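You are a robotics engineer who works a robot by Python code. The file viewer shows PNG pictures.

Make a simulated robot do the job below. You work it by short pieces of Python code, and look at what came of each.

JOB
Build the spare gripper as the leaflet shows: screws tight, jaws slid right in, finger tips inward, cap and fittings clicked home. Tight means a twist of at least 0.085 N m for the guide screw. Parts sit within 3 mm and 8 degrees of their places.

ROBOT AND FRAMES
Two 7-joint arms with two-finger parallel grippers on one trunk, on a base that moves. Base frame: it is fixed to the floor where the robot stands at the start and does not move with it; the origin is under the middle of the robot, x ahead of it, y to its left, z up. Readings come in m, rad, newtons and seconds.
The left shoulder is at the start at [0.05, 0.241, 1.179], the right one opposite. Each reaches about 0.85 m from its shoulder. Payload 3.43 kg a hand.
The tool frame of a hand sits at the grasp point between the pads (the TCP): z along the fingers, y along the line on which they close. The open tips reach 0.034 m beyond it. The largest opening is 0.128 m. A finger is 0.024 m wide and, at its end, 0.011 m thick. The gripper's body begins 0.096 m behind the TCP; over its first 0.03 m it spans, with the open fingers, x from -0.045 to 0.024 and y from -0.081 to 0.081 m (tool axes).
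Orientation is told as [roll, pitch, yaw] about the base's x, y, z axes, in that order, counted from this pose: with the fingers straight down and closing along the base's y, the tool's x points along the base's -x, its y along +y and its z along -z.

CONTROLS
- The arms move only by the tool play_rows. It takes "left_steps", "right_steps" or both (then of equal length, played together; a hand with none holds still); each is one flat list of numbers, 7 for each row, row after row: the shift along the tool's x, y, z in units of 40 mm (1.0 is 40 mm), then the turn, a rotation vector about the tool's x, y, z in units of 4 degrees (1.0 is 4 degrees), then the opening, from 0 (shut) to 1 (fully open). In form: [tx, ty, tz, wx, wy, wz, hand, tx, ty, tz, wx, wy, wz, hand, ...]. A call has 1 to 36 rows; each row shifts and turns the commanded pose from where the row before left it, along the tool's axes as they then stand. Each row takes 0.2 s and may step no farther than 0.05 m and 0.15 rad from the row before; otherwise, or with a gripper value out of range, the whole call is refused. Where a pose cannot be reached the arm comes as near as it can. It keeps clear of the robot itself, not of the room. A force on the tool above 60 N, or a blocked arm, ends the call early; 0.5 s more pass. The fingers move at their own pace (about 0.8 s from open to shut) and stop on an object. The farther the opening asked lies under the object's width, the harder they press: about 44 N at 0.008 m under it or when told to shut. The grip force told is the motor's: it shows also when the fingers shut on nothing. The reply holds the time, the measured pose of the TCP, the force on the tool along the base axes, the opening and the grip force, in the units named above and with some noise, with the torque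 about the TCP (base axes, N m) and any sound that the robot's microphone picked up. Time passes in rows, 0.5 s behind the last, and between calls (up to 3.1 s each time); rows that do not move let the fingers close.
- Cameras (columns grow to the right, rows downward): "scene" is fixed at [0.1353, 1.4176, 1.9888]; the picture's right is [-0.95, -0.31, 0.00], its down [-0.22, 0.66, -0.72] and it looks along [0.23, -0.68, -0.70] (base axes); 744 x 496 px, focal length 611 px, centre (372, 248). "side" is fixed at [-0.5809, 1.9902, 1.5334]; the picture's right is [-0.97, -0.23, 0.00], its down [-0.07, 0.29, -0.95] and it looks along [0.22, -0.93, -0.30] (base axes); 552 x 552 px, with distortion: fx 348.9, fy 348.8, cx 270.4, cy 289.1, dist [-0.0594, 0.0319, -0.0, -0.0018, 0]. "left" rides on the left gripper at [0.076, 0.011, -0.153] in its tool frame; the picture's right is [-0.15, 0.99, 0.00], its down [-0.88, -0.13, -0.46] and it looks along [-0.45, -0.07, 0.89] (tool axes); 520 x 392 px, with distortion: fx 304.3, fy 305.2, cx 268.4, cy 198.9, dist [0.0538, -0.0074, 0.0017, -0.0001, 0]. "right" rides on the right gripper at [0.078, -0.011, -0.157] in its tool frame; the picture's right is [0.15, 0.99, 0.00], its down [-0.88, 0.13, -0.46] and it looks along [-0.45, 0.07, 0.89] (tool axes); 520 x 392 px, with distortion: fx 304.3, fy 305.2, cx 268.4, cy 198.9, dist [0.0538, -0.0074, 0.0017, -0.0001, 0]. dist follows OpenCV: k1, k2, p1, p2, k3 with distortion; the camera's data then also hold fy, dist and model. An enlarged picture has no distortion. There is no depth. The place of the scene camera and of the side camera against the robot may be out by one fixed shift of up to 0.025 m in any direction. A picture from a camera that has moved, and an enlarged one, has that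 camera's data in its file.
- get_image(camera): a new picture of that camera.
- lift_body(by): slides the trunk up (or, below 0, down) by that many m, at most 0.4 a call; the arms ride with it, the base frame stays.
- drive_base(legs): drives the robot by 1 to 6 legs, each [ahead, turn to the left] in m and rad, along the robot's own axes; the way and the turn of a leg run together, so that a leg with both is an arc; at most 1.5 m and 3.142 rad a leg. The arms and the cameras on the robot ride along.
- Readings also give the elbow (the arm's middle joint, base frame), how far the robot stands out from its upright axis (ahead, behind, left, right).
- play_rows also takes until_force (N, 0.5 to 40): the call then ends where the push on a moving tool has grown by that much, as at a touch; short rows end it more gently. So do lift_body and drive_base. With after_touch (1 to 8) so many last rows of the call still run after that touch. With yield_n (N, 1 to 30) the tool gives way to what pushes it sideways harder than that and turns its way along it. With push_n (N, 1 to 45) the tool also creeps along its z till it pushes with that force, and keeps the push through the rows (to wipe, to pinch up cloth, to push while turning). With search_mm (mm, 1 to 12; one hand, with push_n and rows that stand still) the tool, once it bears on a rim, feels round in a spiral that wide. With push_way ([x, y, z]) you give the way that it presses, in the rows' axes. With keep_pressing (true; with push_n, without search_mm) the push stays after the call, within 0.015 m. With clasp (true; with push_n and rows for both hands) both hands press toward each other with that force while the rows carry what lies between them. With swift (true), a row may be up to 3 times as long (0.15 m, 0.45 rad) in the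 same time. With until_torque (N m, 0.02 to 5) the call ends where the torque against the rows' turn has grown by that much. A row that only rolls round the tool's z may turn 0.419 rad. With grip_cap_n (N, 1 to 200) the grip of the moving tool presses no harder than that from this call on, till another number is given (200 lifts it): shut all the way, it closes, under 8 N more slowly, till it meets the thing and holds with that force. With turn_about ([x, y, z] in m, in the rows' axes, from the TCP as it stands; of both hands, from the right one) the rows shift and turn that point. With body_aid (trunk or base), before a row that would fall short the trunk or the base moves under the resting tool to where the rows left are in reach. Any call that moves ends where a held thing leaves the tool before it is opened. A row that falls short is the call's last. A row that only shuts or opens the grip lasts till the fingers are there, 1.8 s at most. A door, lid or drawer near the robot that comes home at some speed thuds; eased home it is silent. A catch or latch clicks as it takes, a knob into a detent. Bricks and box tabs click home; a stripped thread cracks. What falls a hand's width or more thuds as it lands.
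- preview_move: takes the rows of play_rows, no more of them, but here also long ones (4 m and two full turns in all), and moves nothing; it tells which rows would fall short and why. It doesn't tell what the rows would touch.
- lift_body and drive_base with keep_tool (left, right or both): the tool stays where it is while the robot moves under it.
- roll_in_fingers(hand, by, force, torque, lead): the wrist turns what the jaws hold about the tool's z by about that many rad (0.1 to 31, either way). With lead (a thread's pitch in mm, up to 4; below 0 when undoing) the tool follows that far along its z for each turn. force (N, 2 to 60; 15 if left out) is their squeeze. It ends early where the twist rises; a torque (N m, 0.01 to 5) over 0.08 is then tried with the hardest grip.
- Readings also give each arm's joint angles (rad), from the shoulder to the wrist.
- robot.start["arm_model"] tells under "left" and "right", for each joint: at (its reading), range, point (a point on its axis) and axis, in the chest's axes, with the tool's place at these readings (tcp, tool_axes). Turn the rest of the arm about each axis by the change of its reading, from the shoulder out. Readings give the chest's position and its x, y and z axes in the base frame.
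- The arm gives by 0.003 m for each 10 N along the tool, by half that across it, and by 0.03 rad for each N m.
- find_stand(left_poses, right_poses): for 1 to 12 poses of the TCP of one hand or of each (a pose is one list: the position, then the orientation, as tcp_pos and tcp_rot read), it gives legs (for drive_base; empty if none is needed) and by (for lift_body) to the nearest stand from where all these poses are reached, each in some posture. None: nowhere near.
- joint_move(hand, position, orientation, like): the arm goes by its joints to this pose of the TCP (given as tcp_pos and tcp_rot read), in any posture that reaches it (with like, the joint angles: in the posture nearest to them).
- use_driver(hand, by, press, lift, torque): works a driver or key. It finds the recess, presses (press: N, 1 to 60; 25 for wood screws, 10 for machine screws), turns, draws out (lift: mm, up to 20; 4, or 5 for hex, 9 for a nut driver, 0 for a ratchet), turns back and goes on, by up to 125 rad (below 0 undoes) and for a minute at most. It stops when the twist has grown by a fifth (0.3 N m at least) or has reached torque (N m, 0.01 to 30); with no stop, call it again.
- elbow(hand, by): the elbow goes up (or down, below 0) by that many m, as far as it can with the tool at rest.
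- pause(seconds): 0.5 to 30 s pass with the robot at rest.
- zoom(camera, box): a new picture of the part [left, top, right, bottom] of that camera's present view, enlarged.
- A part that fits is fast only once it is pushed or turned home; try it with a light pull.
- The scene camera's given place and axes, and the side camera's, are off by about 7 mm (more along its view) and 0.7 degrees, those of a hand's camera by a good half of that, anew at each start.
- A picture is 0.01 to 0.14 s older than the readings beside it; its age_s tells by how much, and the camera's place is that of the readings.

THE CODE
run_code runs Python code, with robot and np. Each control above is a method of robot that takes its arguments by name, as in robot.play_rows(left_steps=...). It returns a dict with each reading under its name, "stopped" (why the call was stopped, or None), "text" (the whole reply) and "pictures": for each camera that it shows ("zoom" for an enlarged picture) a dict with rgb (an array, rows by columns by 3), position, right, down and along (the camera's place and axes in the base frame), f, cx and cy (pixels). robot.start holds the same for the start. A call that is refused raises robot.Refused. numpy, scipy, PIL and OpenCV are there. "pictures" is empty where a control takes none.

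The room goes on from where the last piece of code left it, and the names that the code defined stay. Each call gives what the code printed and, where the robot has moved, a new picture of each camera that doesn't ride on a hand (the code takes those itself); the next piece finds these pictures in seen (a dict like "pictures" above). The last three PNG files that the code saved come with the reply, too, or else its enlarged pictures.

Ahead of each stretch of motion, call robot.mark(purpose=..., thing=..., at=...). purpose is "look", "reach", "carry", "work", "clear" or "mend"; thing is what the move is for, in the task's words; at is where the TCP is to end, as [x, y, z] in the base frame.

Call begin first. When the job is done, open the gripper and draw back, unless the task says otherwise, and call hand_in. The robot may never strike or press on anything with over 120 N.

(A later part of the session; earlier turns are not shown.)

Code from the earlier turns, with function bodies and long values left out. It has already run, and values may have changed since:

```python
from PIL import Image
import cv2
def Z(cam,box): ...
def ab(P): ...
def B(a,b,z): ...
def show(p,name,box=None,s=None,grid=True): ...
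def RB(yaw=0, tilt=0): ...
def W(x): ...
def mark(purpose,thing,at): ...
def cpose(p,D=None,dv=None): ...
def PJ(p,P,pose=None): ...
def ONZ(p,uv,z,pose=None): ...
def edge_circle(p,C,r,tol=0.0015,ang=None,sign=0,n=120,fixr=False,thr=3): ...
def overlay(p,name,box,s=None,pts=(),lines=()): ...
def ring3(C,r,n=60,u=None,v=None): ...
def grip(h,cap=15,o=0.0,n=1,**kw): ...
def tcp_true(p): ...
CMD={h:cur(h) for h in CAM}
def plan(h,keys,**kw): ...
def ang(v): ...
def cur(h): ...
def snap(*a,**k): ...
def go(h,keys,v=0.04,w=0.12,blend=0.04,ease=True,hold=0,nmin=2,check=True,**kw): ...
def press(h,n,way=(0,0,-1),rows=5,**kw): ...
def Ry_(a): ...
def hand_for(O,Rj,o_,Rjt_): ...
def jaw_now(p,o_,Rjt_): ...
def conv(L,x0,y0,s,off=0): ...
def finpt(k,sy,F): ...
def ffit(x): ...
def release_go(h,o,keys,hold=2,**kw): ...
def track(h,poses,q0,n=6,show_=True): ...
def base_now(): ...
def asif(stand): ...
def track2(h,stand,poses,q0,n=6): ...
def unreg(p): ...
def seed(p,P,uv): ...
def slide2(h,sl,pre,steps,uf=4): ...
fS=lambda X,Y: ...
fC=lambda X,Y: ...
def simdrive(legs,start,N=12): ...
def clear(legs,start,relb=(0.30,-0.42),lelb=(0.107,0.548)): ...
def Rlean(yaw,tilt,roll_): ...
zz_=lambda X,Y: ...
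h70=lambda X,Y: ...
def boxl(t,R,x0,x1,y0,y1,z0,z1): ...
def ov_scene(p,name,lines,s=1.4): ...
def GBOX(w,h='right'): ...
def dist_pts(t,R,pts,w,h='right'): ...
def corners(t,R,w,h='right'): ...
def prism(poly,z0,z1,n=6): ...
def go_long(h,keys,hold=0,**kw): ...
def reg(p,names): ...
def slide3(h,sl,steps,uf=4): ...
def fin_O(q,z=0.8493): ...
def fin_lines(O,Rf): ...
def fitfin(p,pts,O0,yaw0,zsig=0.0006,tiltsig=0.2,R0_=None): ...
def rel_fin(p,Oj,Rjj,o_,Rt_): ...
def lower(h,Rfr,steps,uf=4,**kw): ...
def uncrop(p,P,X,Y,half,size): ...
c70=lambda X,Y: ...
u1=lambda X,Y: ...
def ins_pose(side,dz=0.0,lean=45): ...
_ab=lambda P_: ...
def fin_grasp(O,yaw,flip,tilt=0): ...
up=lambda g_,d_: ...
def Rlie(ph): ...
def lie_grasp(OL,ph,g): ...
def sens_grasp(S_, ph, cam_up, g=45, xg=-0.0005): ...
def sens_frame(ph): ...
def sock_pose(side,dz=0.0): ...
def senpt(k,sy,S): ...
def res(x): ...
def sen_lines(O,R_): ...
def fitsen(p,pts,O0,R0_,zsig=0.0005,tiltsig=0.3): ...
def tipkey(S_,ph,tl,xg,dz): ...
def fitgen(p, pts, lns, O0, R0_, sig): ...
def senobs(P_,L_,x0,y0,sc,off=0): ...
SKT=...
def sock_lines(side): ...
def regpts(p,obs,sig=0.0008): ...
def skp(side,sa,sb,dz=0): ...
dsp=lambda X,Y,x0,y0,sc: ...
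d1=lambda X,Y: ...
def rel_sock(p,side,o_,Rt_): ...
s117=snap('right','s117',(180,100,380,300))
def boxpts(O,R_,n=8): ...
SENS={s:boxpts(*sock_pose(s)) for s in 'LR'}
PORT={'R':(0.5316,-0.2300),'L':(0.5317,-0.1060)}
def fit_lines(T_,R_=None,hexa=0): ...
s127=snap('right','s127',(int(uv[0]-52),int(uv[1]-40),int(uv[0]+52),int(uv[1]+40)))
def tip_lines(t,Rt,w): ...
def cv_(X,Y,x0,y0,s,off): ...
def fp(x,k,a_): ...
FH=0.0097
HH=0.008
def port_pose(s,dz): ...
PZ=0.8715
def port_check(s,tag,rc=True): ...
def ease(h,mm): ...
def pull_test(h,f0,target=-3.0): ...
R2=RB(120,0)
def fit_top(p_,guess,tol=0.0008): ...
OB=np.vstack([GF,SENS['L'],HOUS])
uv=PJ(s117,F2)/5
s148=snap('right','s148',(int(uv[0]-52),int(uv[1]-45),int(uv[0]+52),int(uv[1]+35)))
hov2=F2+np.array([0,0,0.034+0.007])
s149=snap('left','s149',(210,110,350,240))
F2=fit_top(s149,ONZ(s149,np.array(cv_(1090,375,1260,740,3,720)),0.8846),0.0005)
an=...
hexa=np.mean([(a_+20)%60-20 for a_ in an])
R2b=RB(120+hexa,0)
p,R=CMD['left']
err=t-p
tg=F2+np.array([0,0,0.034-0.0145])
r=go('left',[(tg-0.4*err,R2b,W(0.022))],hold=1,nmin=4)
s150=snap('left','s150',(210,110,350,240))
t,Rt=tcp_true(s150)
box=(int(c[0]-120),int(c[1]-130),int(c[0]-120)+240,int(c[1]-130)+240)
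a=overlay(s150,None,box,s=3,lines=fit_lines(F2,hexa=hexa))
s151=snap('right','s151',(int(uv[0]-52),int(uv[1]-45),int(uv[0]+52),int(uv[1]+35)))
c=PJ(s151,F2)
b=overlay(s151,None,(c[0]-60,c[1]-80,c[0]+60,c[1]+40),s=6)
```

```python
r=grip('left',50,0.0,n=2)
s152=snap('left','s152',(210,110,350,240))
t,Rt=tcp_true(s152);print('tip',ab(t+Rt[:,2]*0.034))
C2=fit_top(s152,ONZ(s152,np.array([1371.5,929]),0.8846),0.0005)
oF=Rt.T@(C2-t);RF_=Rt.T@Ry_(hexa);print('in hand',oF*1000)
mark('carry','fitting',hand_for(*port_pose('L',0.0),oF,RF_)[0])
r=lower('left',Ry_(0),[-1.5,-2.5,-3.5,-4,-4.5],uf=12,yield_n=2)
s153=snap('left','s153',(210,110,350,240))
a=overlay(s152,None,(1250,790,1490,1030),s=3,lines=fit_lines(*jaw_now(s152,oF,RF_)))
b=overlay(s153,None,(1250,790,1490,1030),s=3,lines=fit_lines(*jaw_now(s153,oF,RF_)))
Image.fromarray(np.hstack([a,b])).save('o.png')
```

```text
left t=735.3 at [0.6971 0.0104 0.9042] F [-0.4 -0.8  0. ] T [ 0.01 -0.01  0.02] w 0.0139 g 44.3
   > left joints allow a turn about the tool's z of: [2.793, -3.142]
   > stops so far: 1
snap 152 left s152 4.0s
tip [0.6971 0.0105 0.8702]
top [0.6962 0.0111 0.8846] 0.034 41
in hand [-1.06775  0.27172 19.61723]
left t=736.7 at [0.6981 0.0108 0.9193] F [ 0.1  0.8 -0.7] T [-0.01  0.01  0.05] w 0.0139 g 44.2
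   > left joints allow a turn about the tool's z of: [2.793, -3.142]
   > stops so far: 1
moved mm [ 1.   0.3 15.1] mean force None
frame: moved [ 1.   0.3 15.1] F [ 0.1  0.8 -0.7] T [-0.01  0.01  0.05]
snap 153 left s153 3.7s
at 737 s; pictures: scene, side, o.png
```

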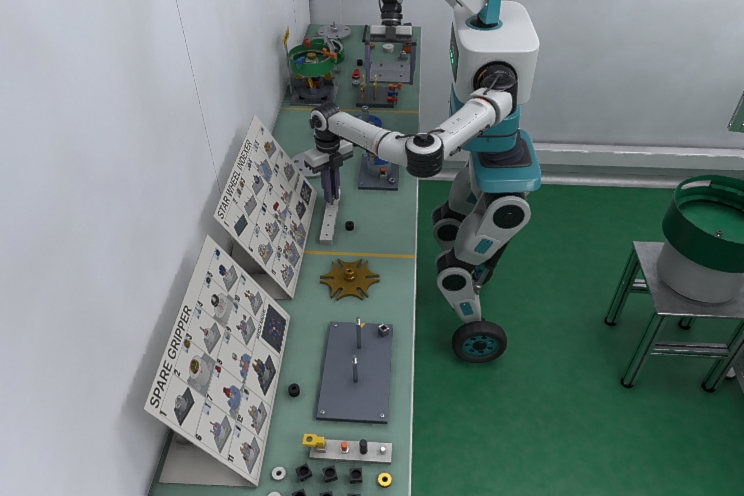

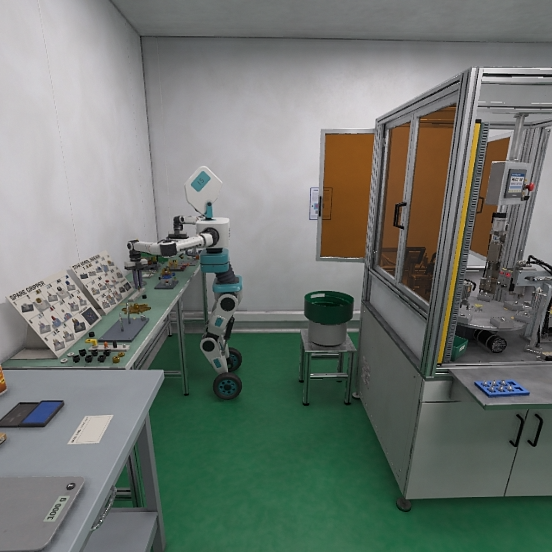

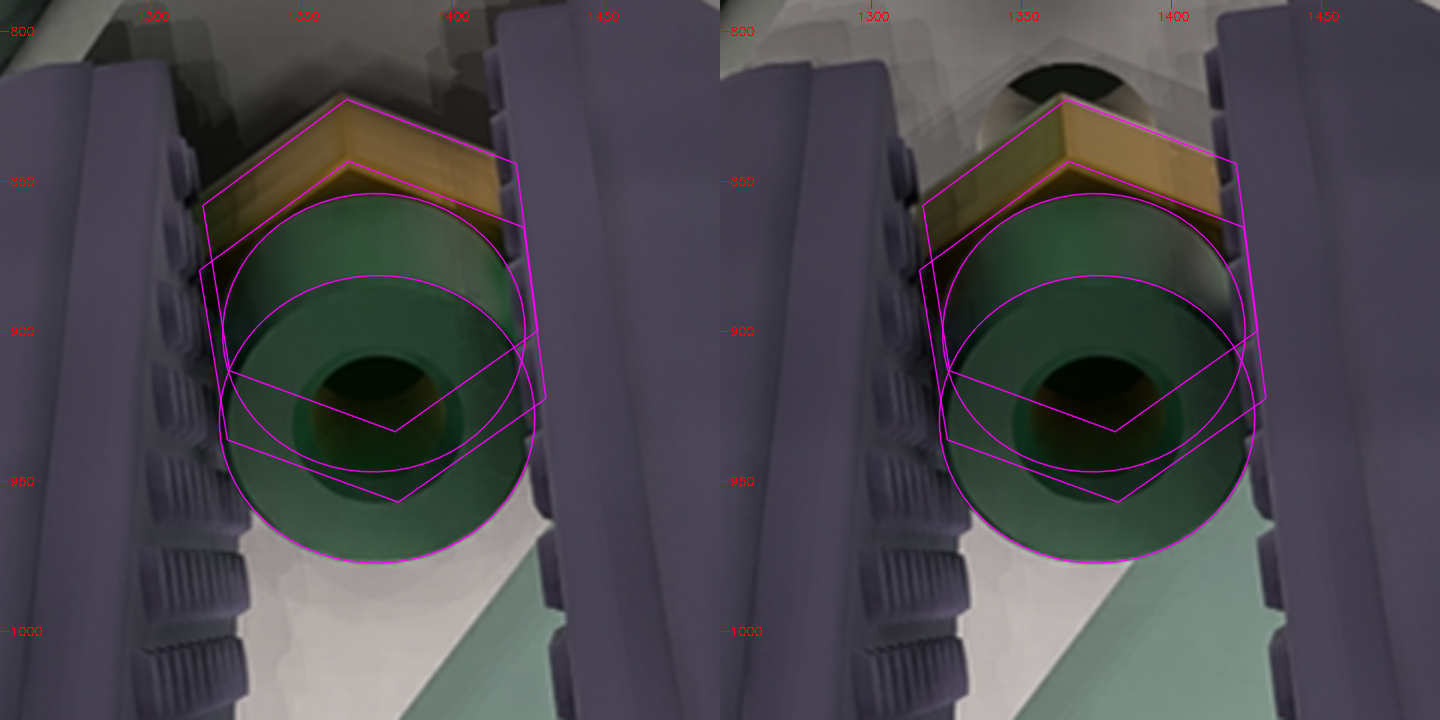

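```python
pH,RH=hand_for(*port_pose('L',0.021),oF,RF_)
pS,_=hand_for(*port_pose('L',0.0),oF,RF_)
print('seated clearance',dist_pts(pS,RH,SKT['L'],0.021,'left'),dist_pts(pS,RH,SENS['L'],0.021,'left'))
p,R=CMD['left']
keys=[(p+np.array([0,0,0.035]),R,None),(pH+np.array([0,0,0.035]),RH,None),(pH,RH,None)]
rows,ps=plan('left',keys,v=0.03,blend=0.025)
print(len(rows),[(round(min(np.linalg.norm(OB-(q_[0]-[0,0,0.047]),axis=1))*1000),float(dist_pts(q_[0],q_[1],OB,0.014,'left')[0])) for q_ in ps])
assert min(dist_pts(q_[0],q_[1],OB,0.014,'left')[0] for q_ in ps)>9
mark('carry','fitting',pS)
r=go('left',keys,v=0.03,blend=0.025,hold=2)
s154=snap('left','s154',(200,100,360,240))
On,Rn=jaw_now(s154,oF,RF_);PC=B(*PORT['L'],PZ)
ls=fit_lines(On,Rn)+[ring3(PC,0.0096),ring3(PC,0.0044)]
a=overlay(s154,None,(1250,710,1490,1000),s=2.8,lines=ls);b=overlay(s154,None,(1250,710,1490,1000),s=2.8)
Image.fromarray(np.hstack([a,b])).save('o.png')
show(Z('scene',[375,155,410,192]),'z.png')
```

```text
seated clearance (np.float64(5.6), 'f2') (np.float64(9.8), 'f2u')
11 [(182, 138.2), (178, 146.6), (153, 121.6), (128, 95.2), (103, 70.9), (78, 48.9), (54, 32.8), (38, 23.5), (28, 21.4), (26, 13.1), (26, 10.2)]
left t=739.4 at [ 0.5328 -0.107   0.9293] err mm [0.4 0.3 0. ] deg [-0.28  0.19  0.11] F [ 0.5 -0.3  0.6] T [0.02 0.03 0.01] w 0.0139 g 44.0
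   > left joints allow a turn about the tool's z of: [3.316, -2.618]
   > stops so far: 1
snap 154 left s154 3.4s
at 739 s; pictures: scene, side, o.png, z.png
```

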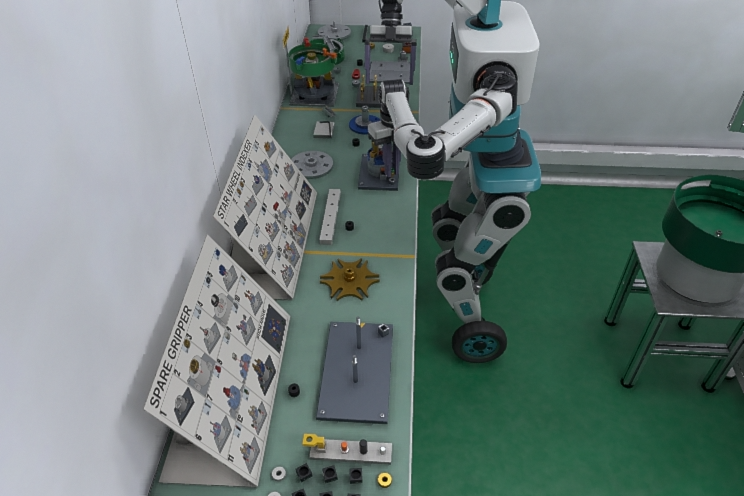

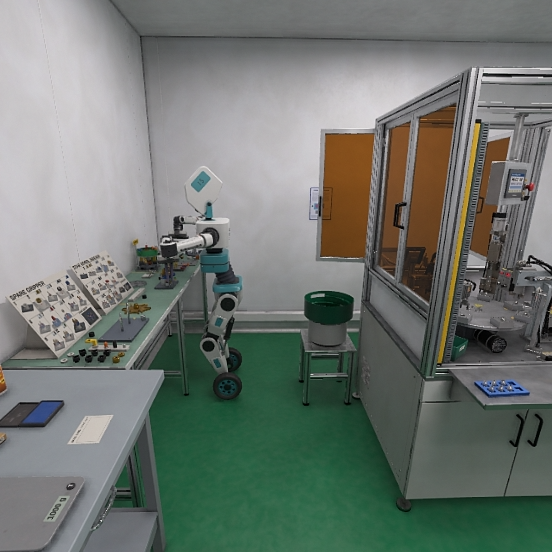

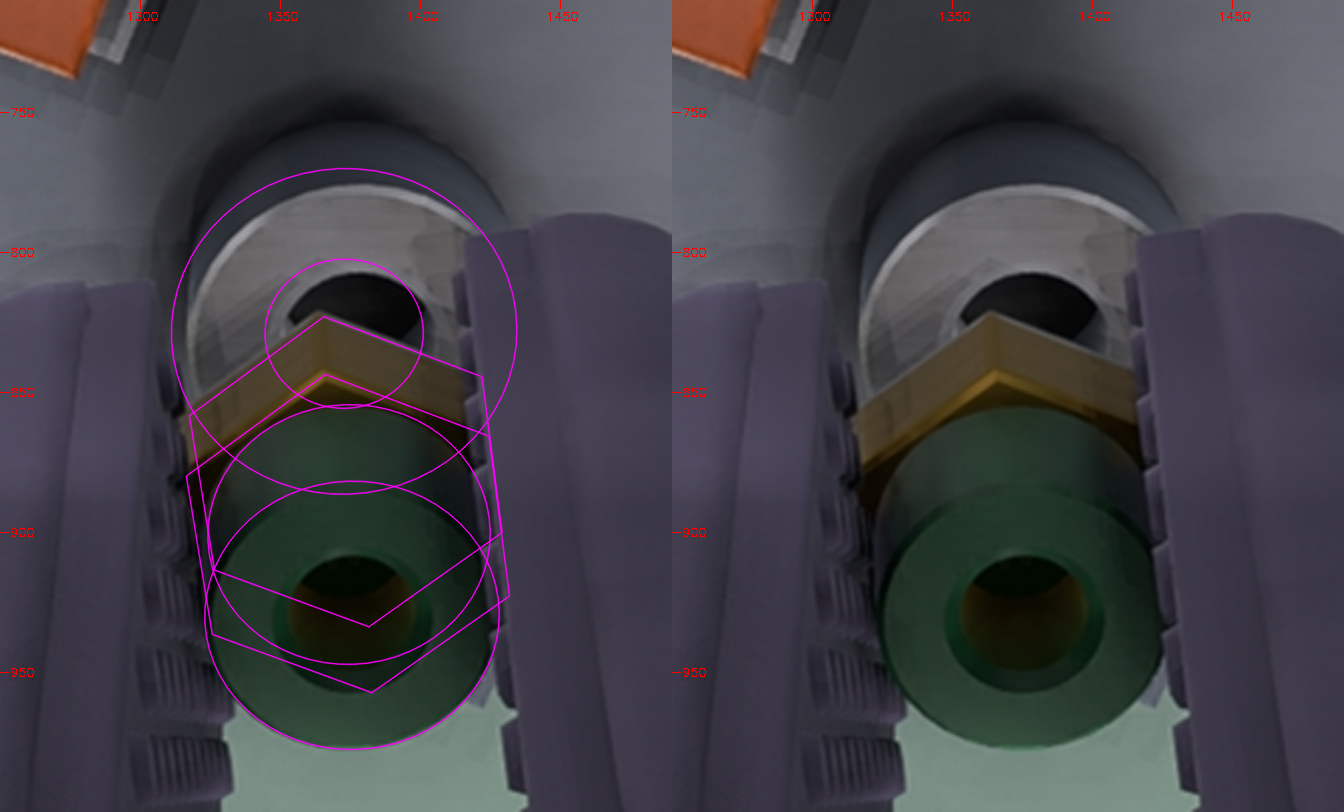

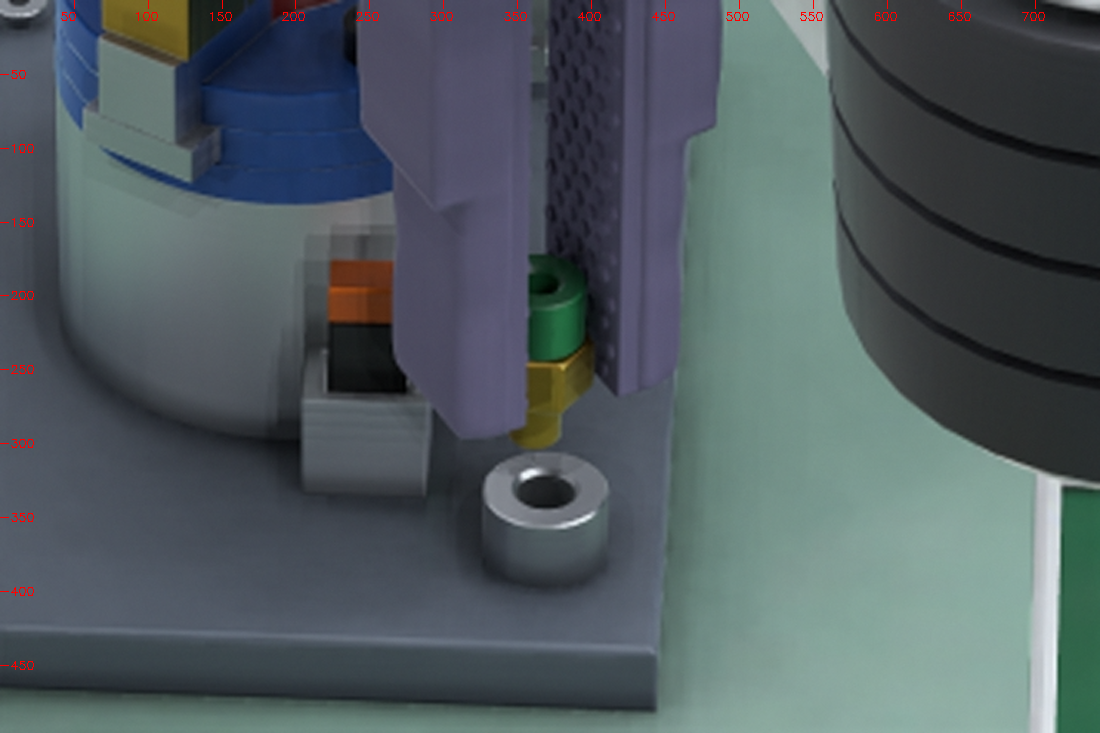

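```python
C0=ONZ(s154,np.array([1378.5,834.5]),PZ);y=ang(cpose(s154)[0]-C0)
e1=edge_circle(s154,C0,0.0096,tol=0.0008,ang=[(y-55,y+45)],sign=-1,fixr=True);print(ab(e1['C']),e1['rms'],e1['n'])
On,Rn=jaw_now(s154,oF,RF_);foot=On-Rn[:,2]*(FH+HH+0.010);q=ab(foot-e1['C']);print('foot rel',q*1000)
PORT['L']=tuple(ab(e1['C'])[:2])
p,R=CMD['left']
r=go('left',[(p+Ry_(0)@np.array([-0.8*q[0],-0.8*q[1],-(q[2]-0.0025)]),R,None)],hold=1)
q,s155=port_check('L','s155',rc=False)
show(Z('scene',[383,165,403,187]),'z.png')
```

```text
[ 0.5306 -0.1059  0.8715] 0.015088861636178136 31
foot rel [ 1.3 -0.5 10.5]
left t=740.3 at [ 0.5315 -0.1066  0.9213] err mm [-0.   0.1 -0.1] deg [-0.29  0.03 -0.05] F [-0.2  0.7 -0.5] T [-0.04  0.    0.03] w 0.0139 g 43.1
   > left joints allow a turn about the tool's z of: [3.316, -2.618]
   > stops so far: 1
snap 155 left s155 4.7s
port [ 0.5316 -0.1063  0.8715] 0.018491674176463573 33 foot rel port mm [-0.96  0.13  2.44]
at 740 s; pictures: scene, side, o.png, z.png
```

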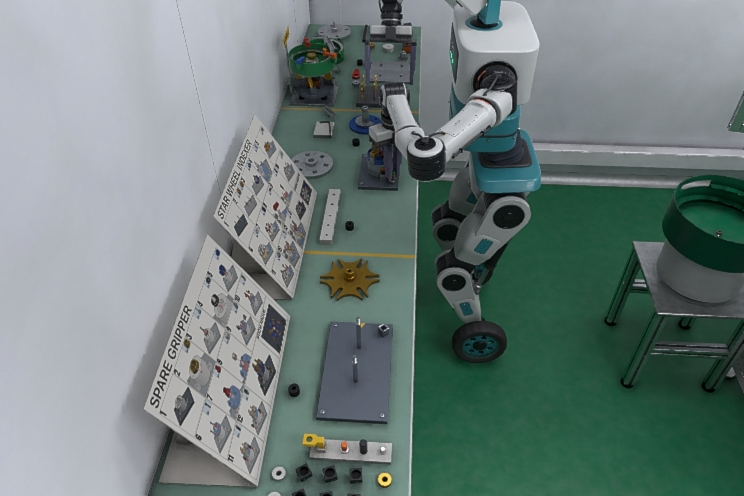

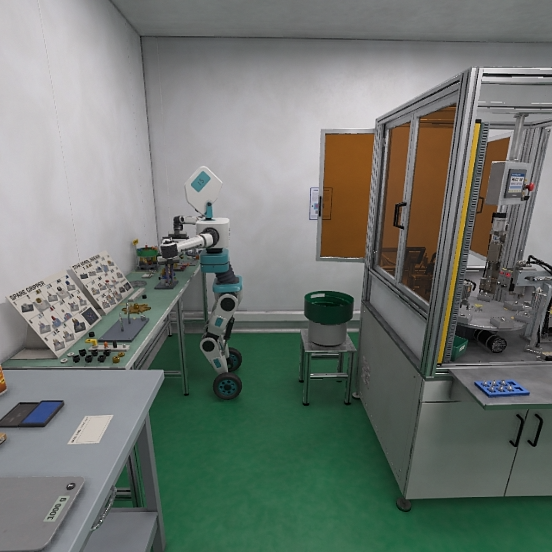

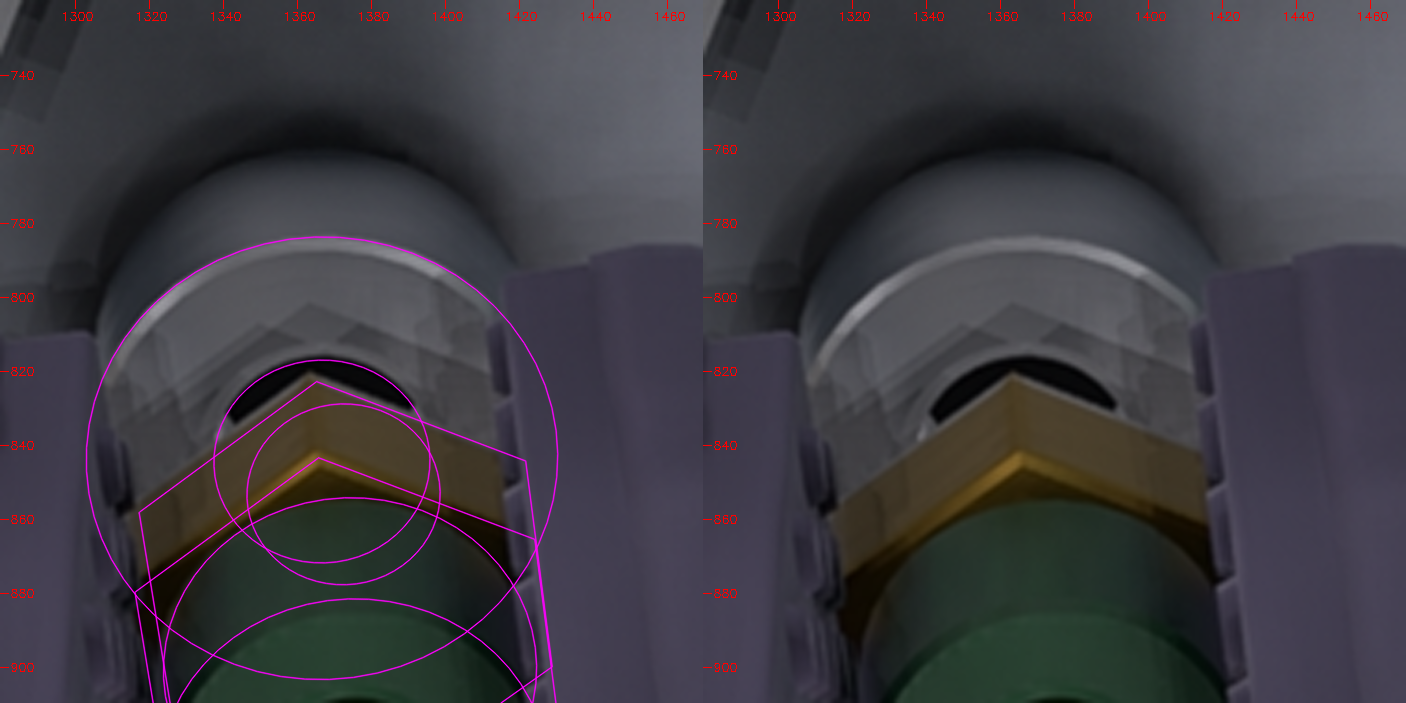

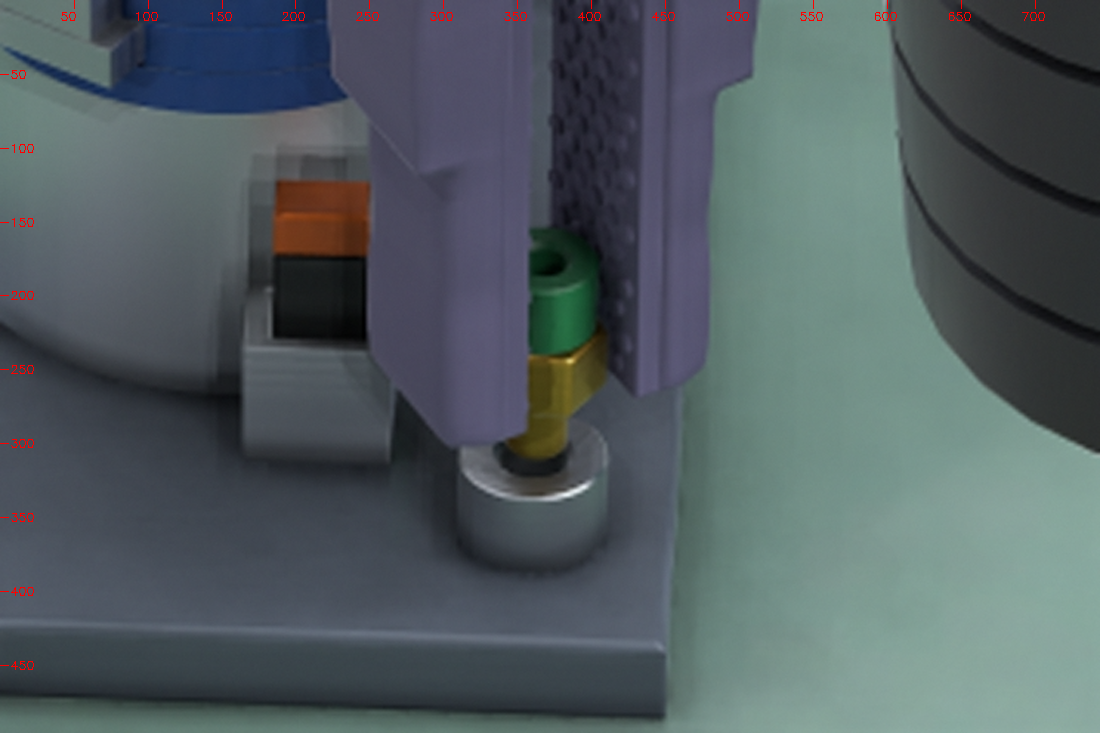

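```python
mark('work','fitting',pS)
z0=cur('left')[0][2]
r=lower('left',Ry_(0),[(0.5,0,-1),1.5,2,2.5,2],uf=4)
if not r['stopped']:
    r=press('left',16,rows=6,yield_n=3)
    print(ab(r['left_wrist_force']),ab(r['left_ft_torque']))
print('sunk',(z0-cur('left')[0][2])*1000)
show(Z('scene',[383,165,403,187]),'z.png')
```

```text
left t=741.7 at [ 0.5319 -0.1062  0.9119] F [ 0.  -0.7  0.4] T [-0.01  0.04  0.04] w 0.0139 g 43.8
   > left joints allow a turn about the tool's z of: [3.316, -2.618]
   > stops so far: 1
moved mm [ 0.4  0.4 -9.4] mean force None
frame: moved [ 0.4  0.4 -9.4] F [ 0.  -0.7  0.4] T [-0.01  0.04  0.04]
left t=743.1 at [ 0.5312 -0.1068  0.9102] F [-1.8  0.3 14.9] T [0.01 0.13 0.02] w 0.0139 g 43.8
   > left joints allow a turn about the tool's z of: [3.316, -2.618]
   > heard: snap
   > stops so far: 1
moved mm [-0.7 -0.6 -1.7] mean force [-1.4683  0.2325 13.83  ]
[-1.7932  0.2539 14.9   ] [0.013  0.1309 0.02  ]
sunk 11.074909378838704
at 743 s; pictures: scene, side, z.png
```

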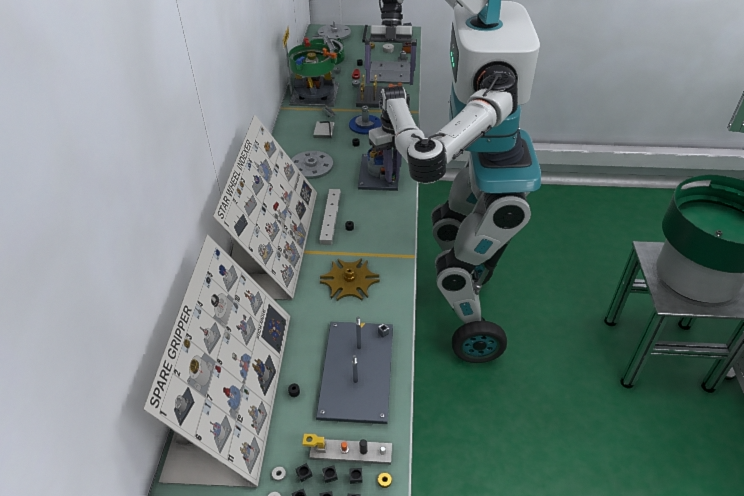

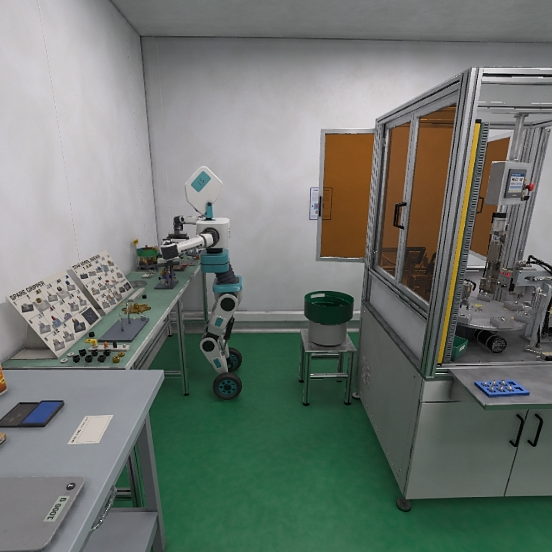

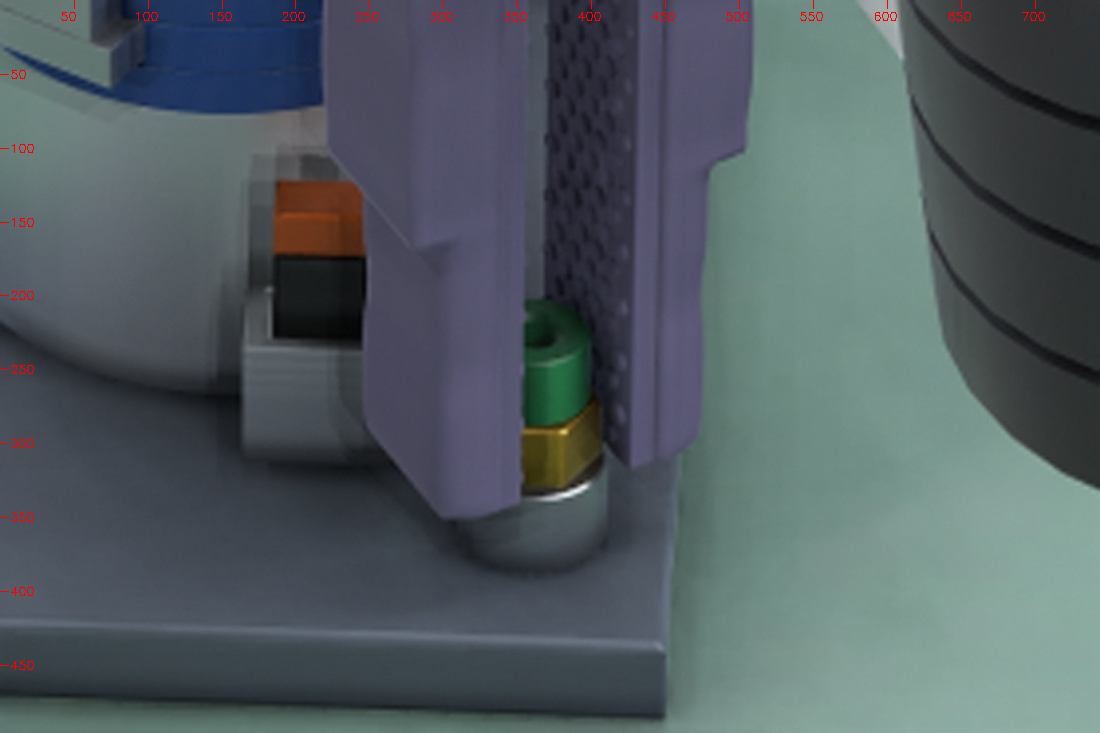

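```python
zA=cur('left')[0][2]
f1,r=ease('left',[2.0,2.0,1.5]);print('F',f1,'rose',(cur('left')[0][2]-zA)*1000)
for it in range(3):
    if f1<-2.2 or 'pop' in r['text'] or cur('left')[0][2]-zA>0.002: break
    f1,r=ease('left',[float(np.clip((f1+3.0)*0.33,0.6,1.8))]);print('F',f1,'rose',(cur('left')[0][2]-zA)*1000)
show(Z('scene',[383,165,403,187]),'z.png')
```

```text
left t=744.4 at [ 0.5313 -0.1068  0.9102] F [-0.1  0.5  0.4] T [-0.   -0.01 -0.05] w 0.0139 g 44.1
   > left joints allow a turn about the tool's z of: [3.316, -2.618]
   > stops so far: 1
moved mm [ 0.1 -0.  -0. ] mean force [ 0.4895 -0.0637 -0.29  ]
F -0.29 rose -0.008023199381090862
left t=745.3 at [ 0.5312 -0.1068  0.9102] F [ 2.4 -2.9 -2.6] T [-0.05 -0.04 -0.05] w 0.0139 g 44.2
   > left joints allow a turn about the tool's z of: [3.316, -2.618]
   > stops so far: 1
moved mm [-0.1  0.1  0. ] mean force [ 0.5664 -2.8607 -3.28  ]
F -3.28 rose 0.00981412872236298
at 745 s; pictures: scene, side, z.png
```

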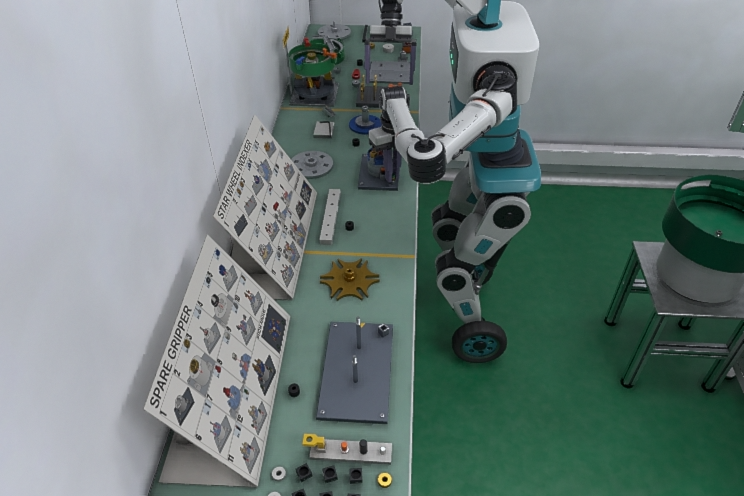

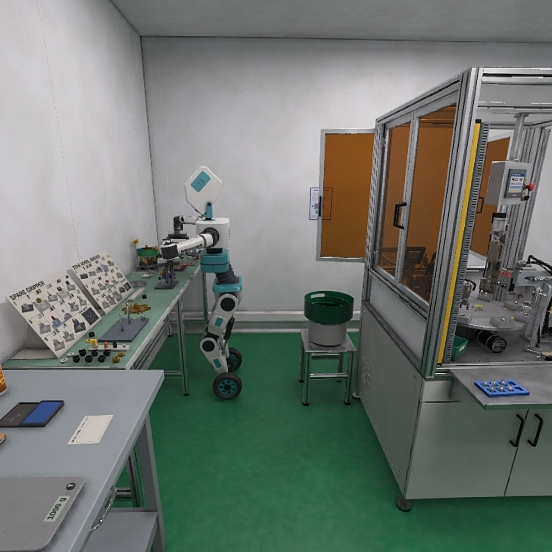

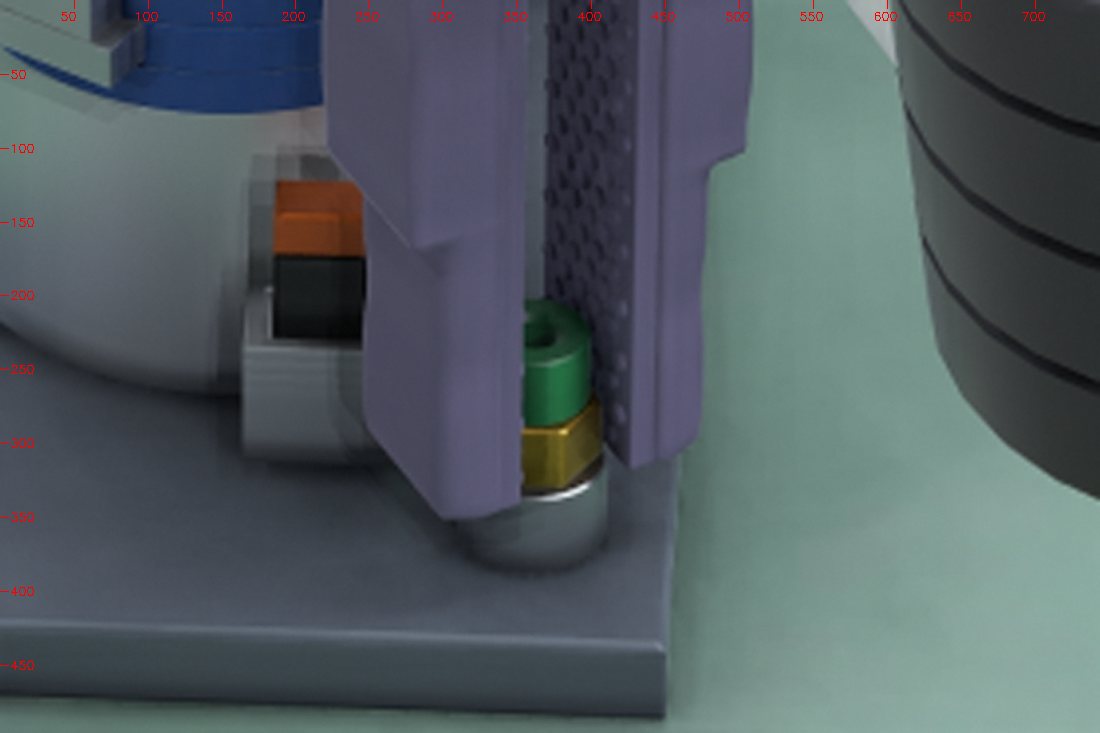

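```python
p,R=CMD['left']
end=B(0.545,0.03,1.07)
keys=[(p+np.array([0,0,0.06]),R,W(0.021)),(B(0.535,-0.06,1.03),RB(112,-14),W(0.05)),(end,RB(100,-35),1.0)]
rows,ps=plan('left',keys,v=0.04,blend=0.025)
print(len(rows),[float(dist_pts(q_[0],q_[1],OB,max(0.021,rw[6]*0.128),'left')[0]) for q_,rw in zip(ps,rows)])
assert min(dist_pts(q_[0],q_[1],OB,max(0.021,rw[6]*0.128),'left')[0] for q_,rw in zip(ps,rows))>8
mark('clear','fitting',end)
r=release_go('left',W(0.021),keys,hold=2,v=0.04,blend=0.025)
HC=B(0.5735,-0.1683,0.91)
print(PJ(s117,HC))
s156=snap('left','s156',(170,0,380,170))
c=PJ(s156,HC);print(c)
overlay(s156,'l.png',(c[0]-330,c[1]-330,c[0]+330,c[1]+380),s=1.5)
s157=snap('right','s157',(190,150,330,290))
c=PJ(s157,HC)
overlay(s157,'r.png',(c[0]-240,c[1]-260,c[0]+260,c[1]+240),s=2.1)
show(Z('scene',[348,130,412,195]),'z.png')
```

```text
11 [11.2, 21.0, 28.8, 48.3, 69.7, 91.0, 111.5, 132.7, 154.8, 170.0, 177.7]
left t=748.9 at [0.5454 0.031  1.0694] err mm [ 0.4  1.  -0.6] deg [ 0.37 -0.33 -0.3 ] F [0.9 0.1 0.8] T [ 0.04 -0.01  0.  ] w 0.1280 g 0.0
   > left joints allow a turn about the tool's z of: [1.92, -4.014]
   > stops so far: 1
[1221.95861 1118.52063]
snap 156 left s156 9.9s
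[1346.73534  261.94959]
snap 157 right s157 5.4s
at 749 s; pictures: scene, side, l.png, r.png, z.png
```

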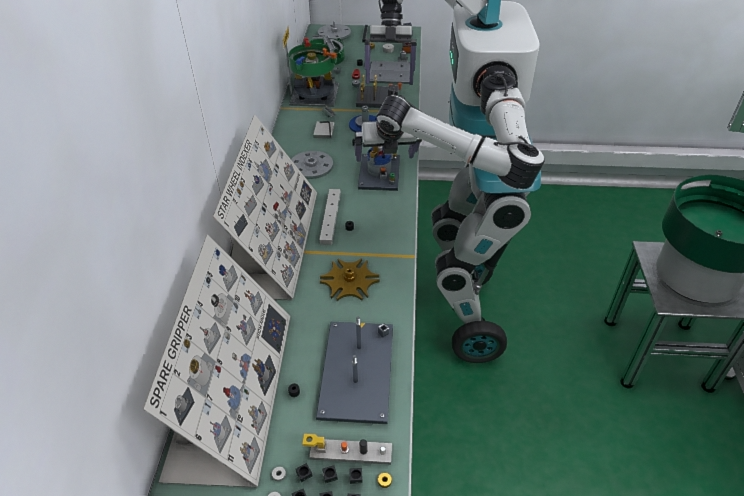

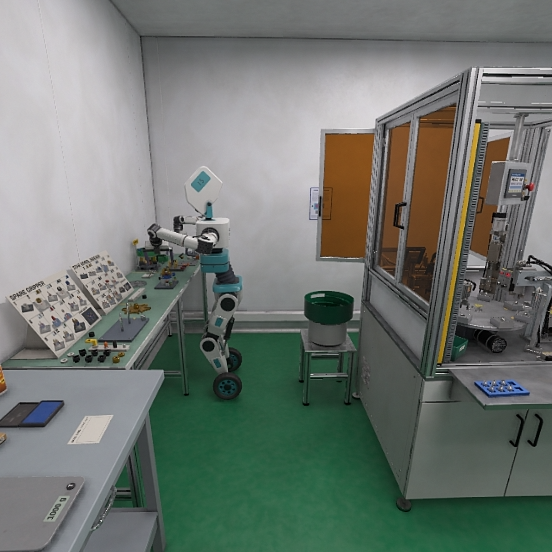

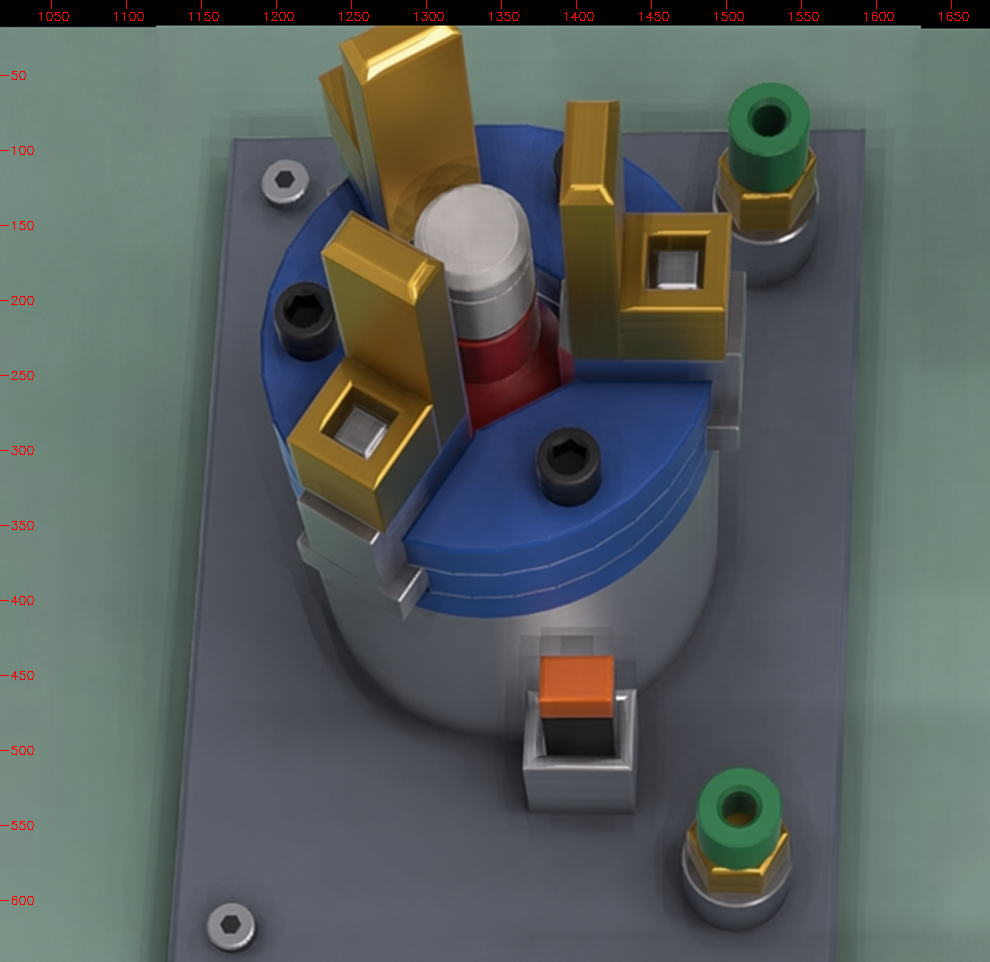

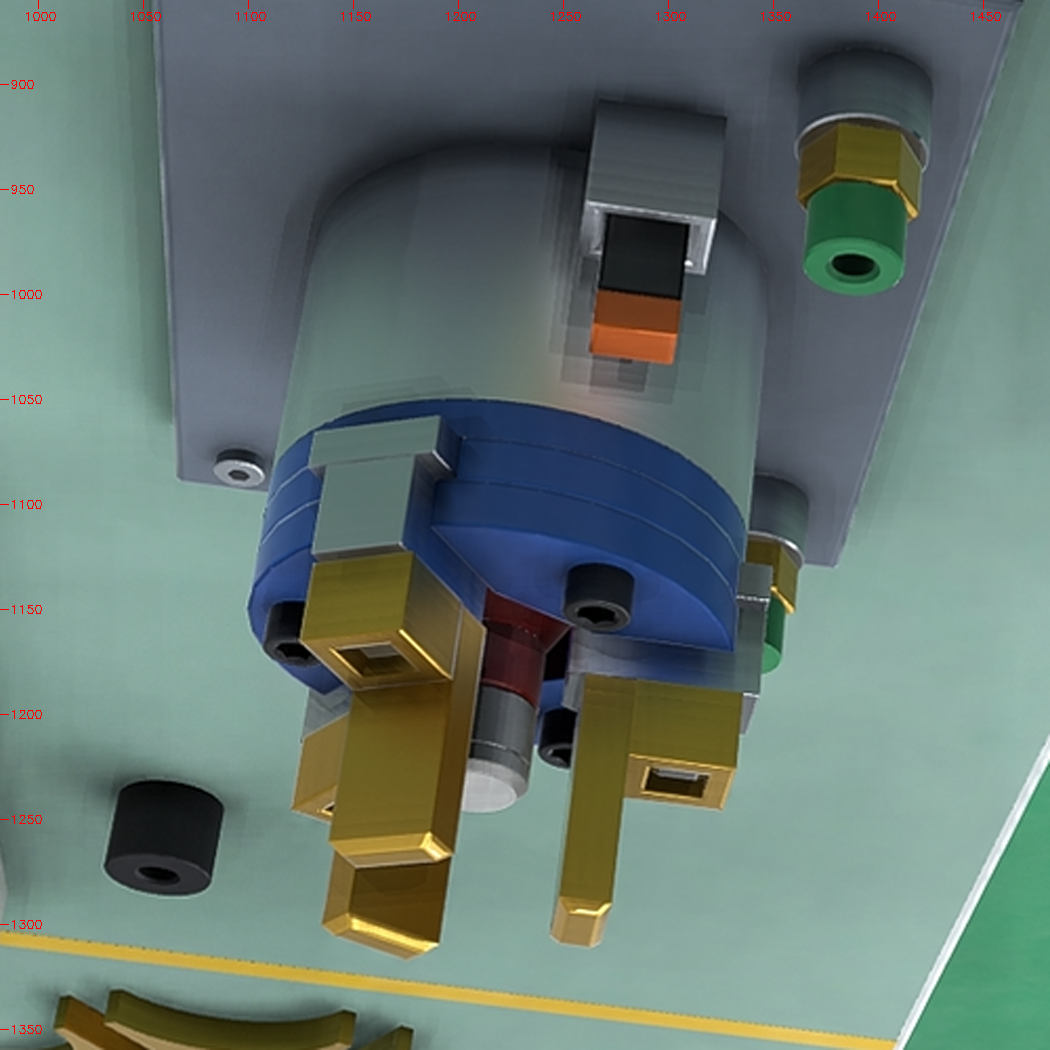

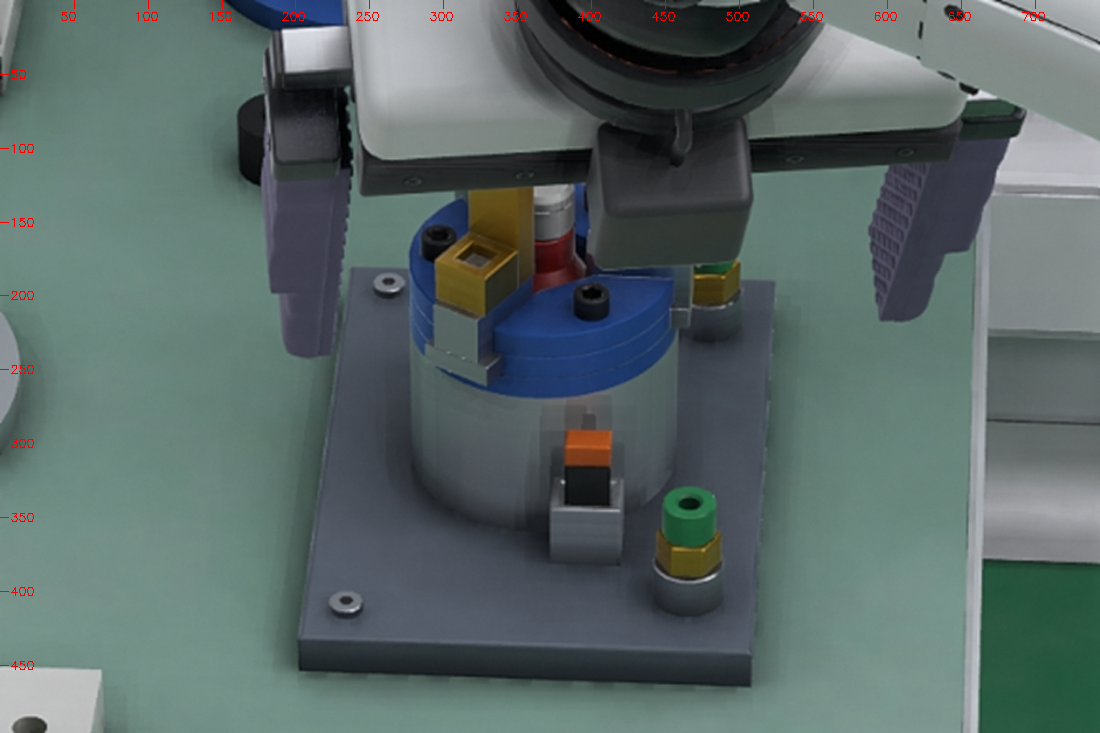

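```python
zz=Z('scene',[252,305,296,360]);show(zz,'leaf.png')
a=np.asarray(robot.start['pictures']['scene']['rgb']);b=np.asarray(robot.get_image(camera='scene')['pictures']['scene']['rgb'])
crop=lambda im:cv2.resize(im[10:496,140:440],None,fx=2.1,fy=2.1,interpolation=cv2.INTER_CUBIC)
Image.fromarray(np.hstack([crop(a),crop(b)])).save('cmp.png')
```

```text
at 749 s; pictures: leaf.png, cmp.png
```

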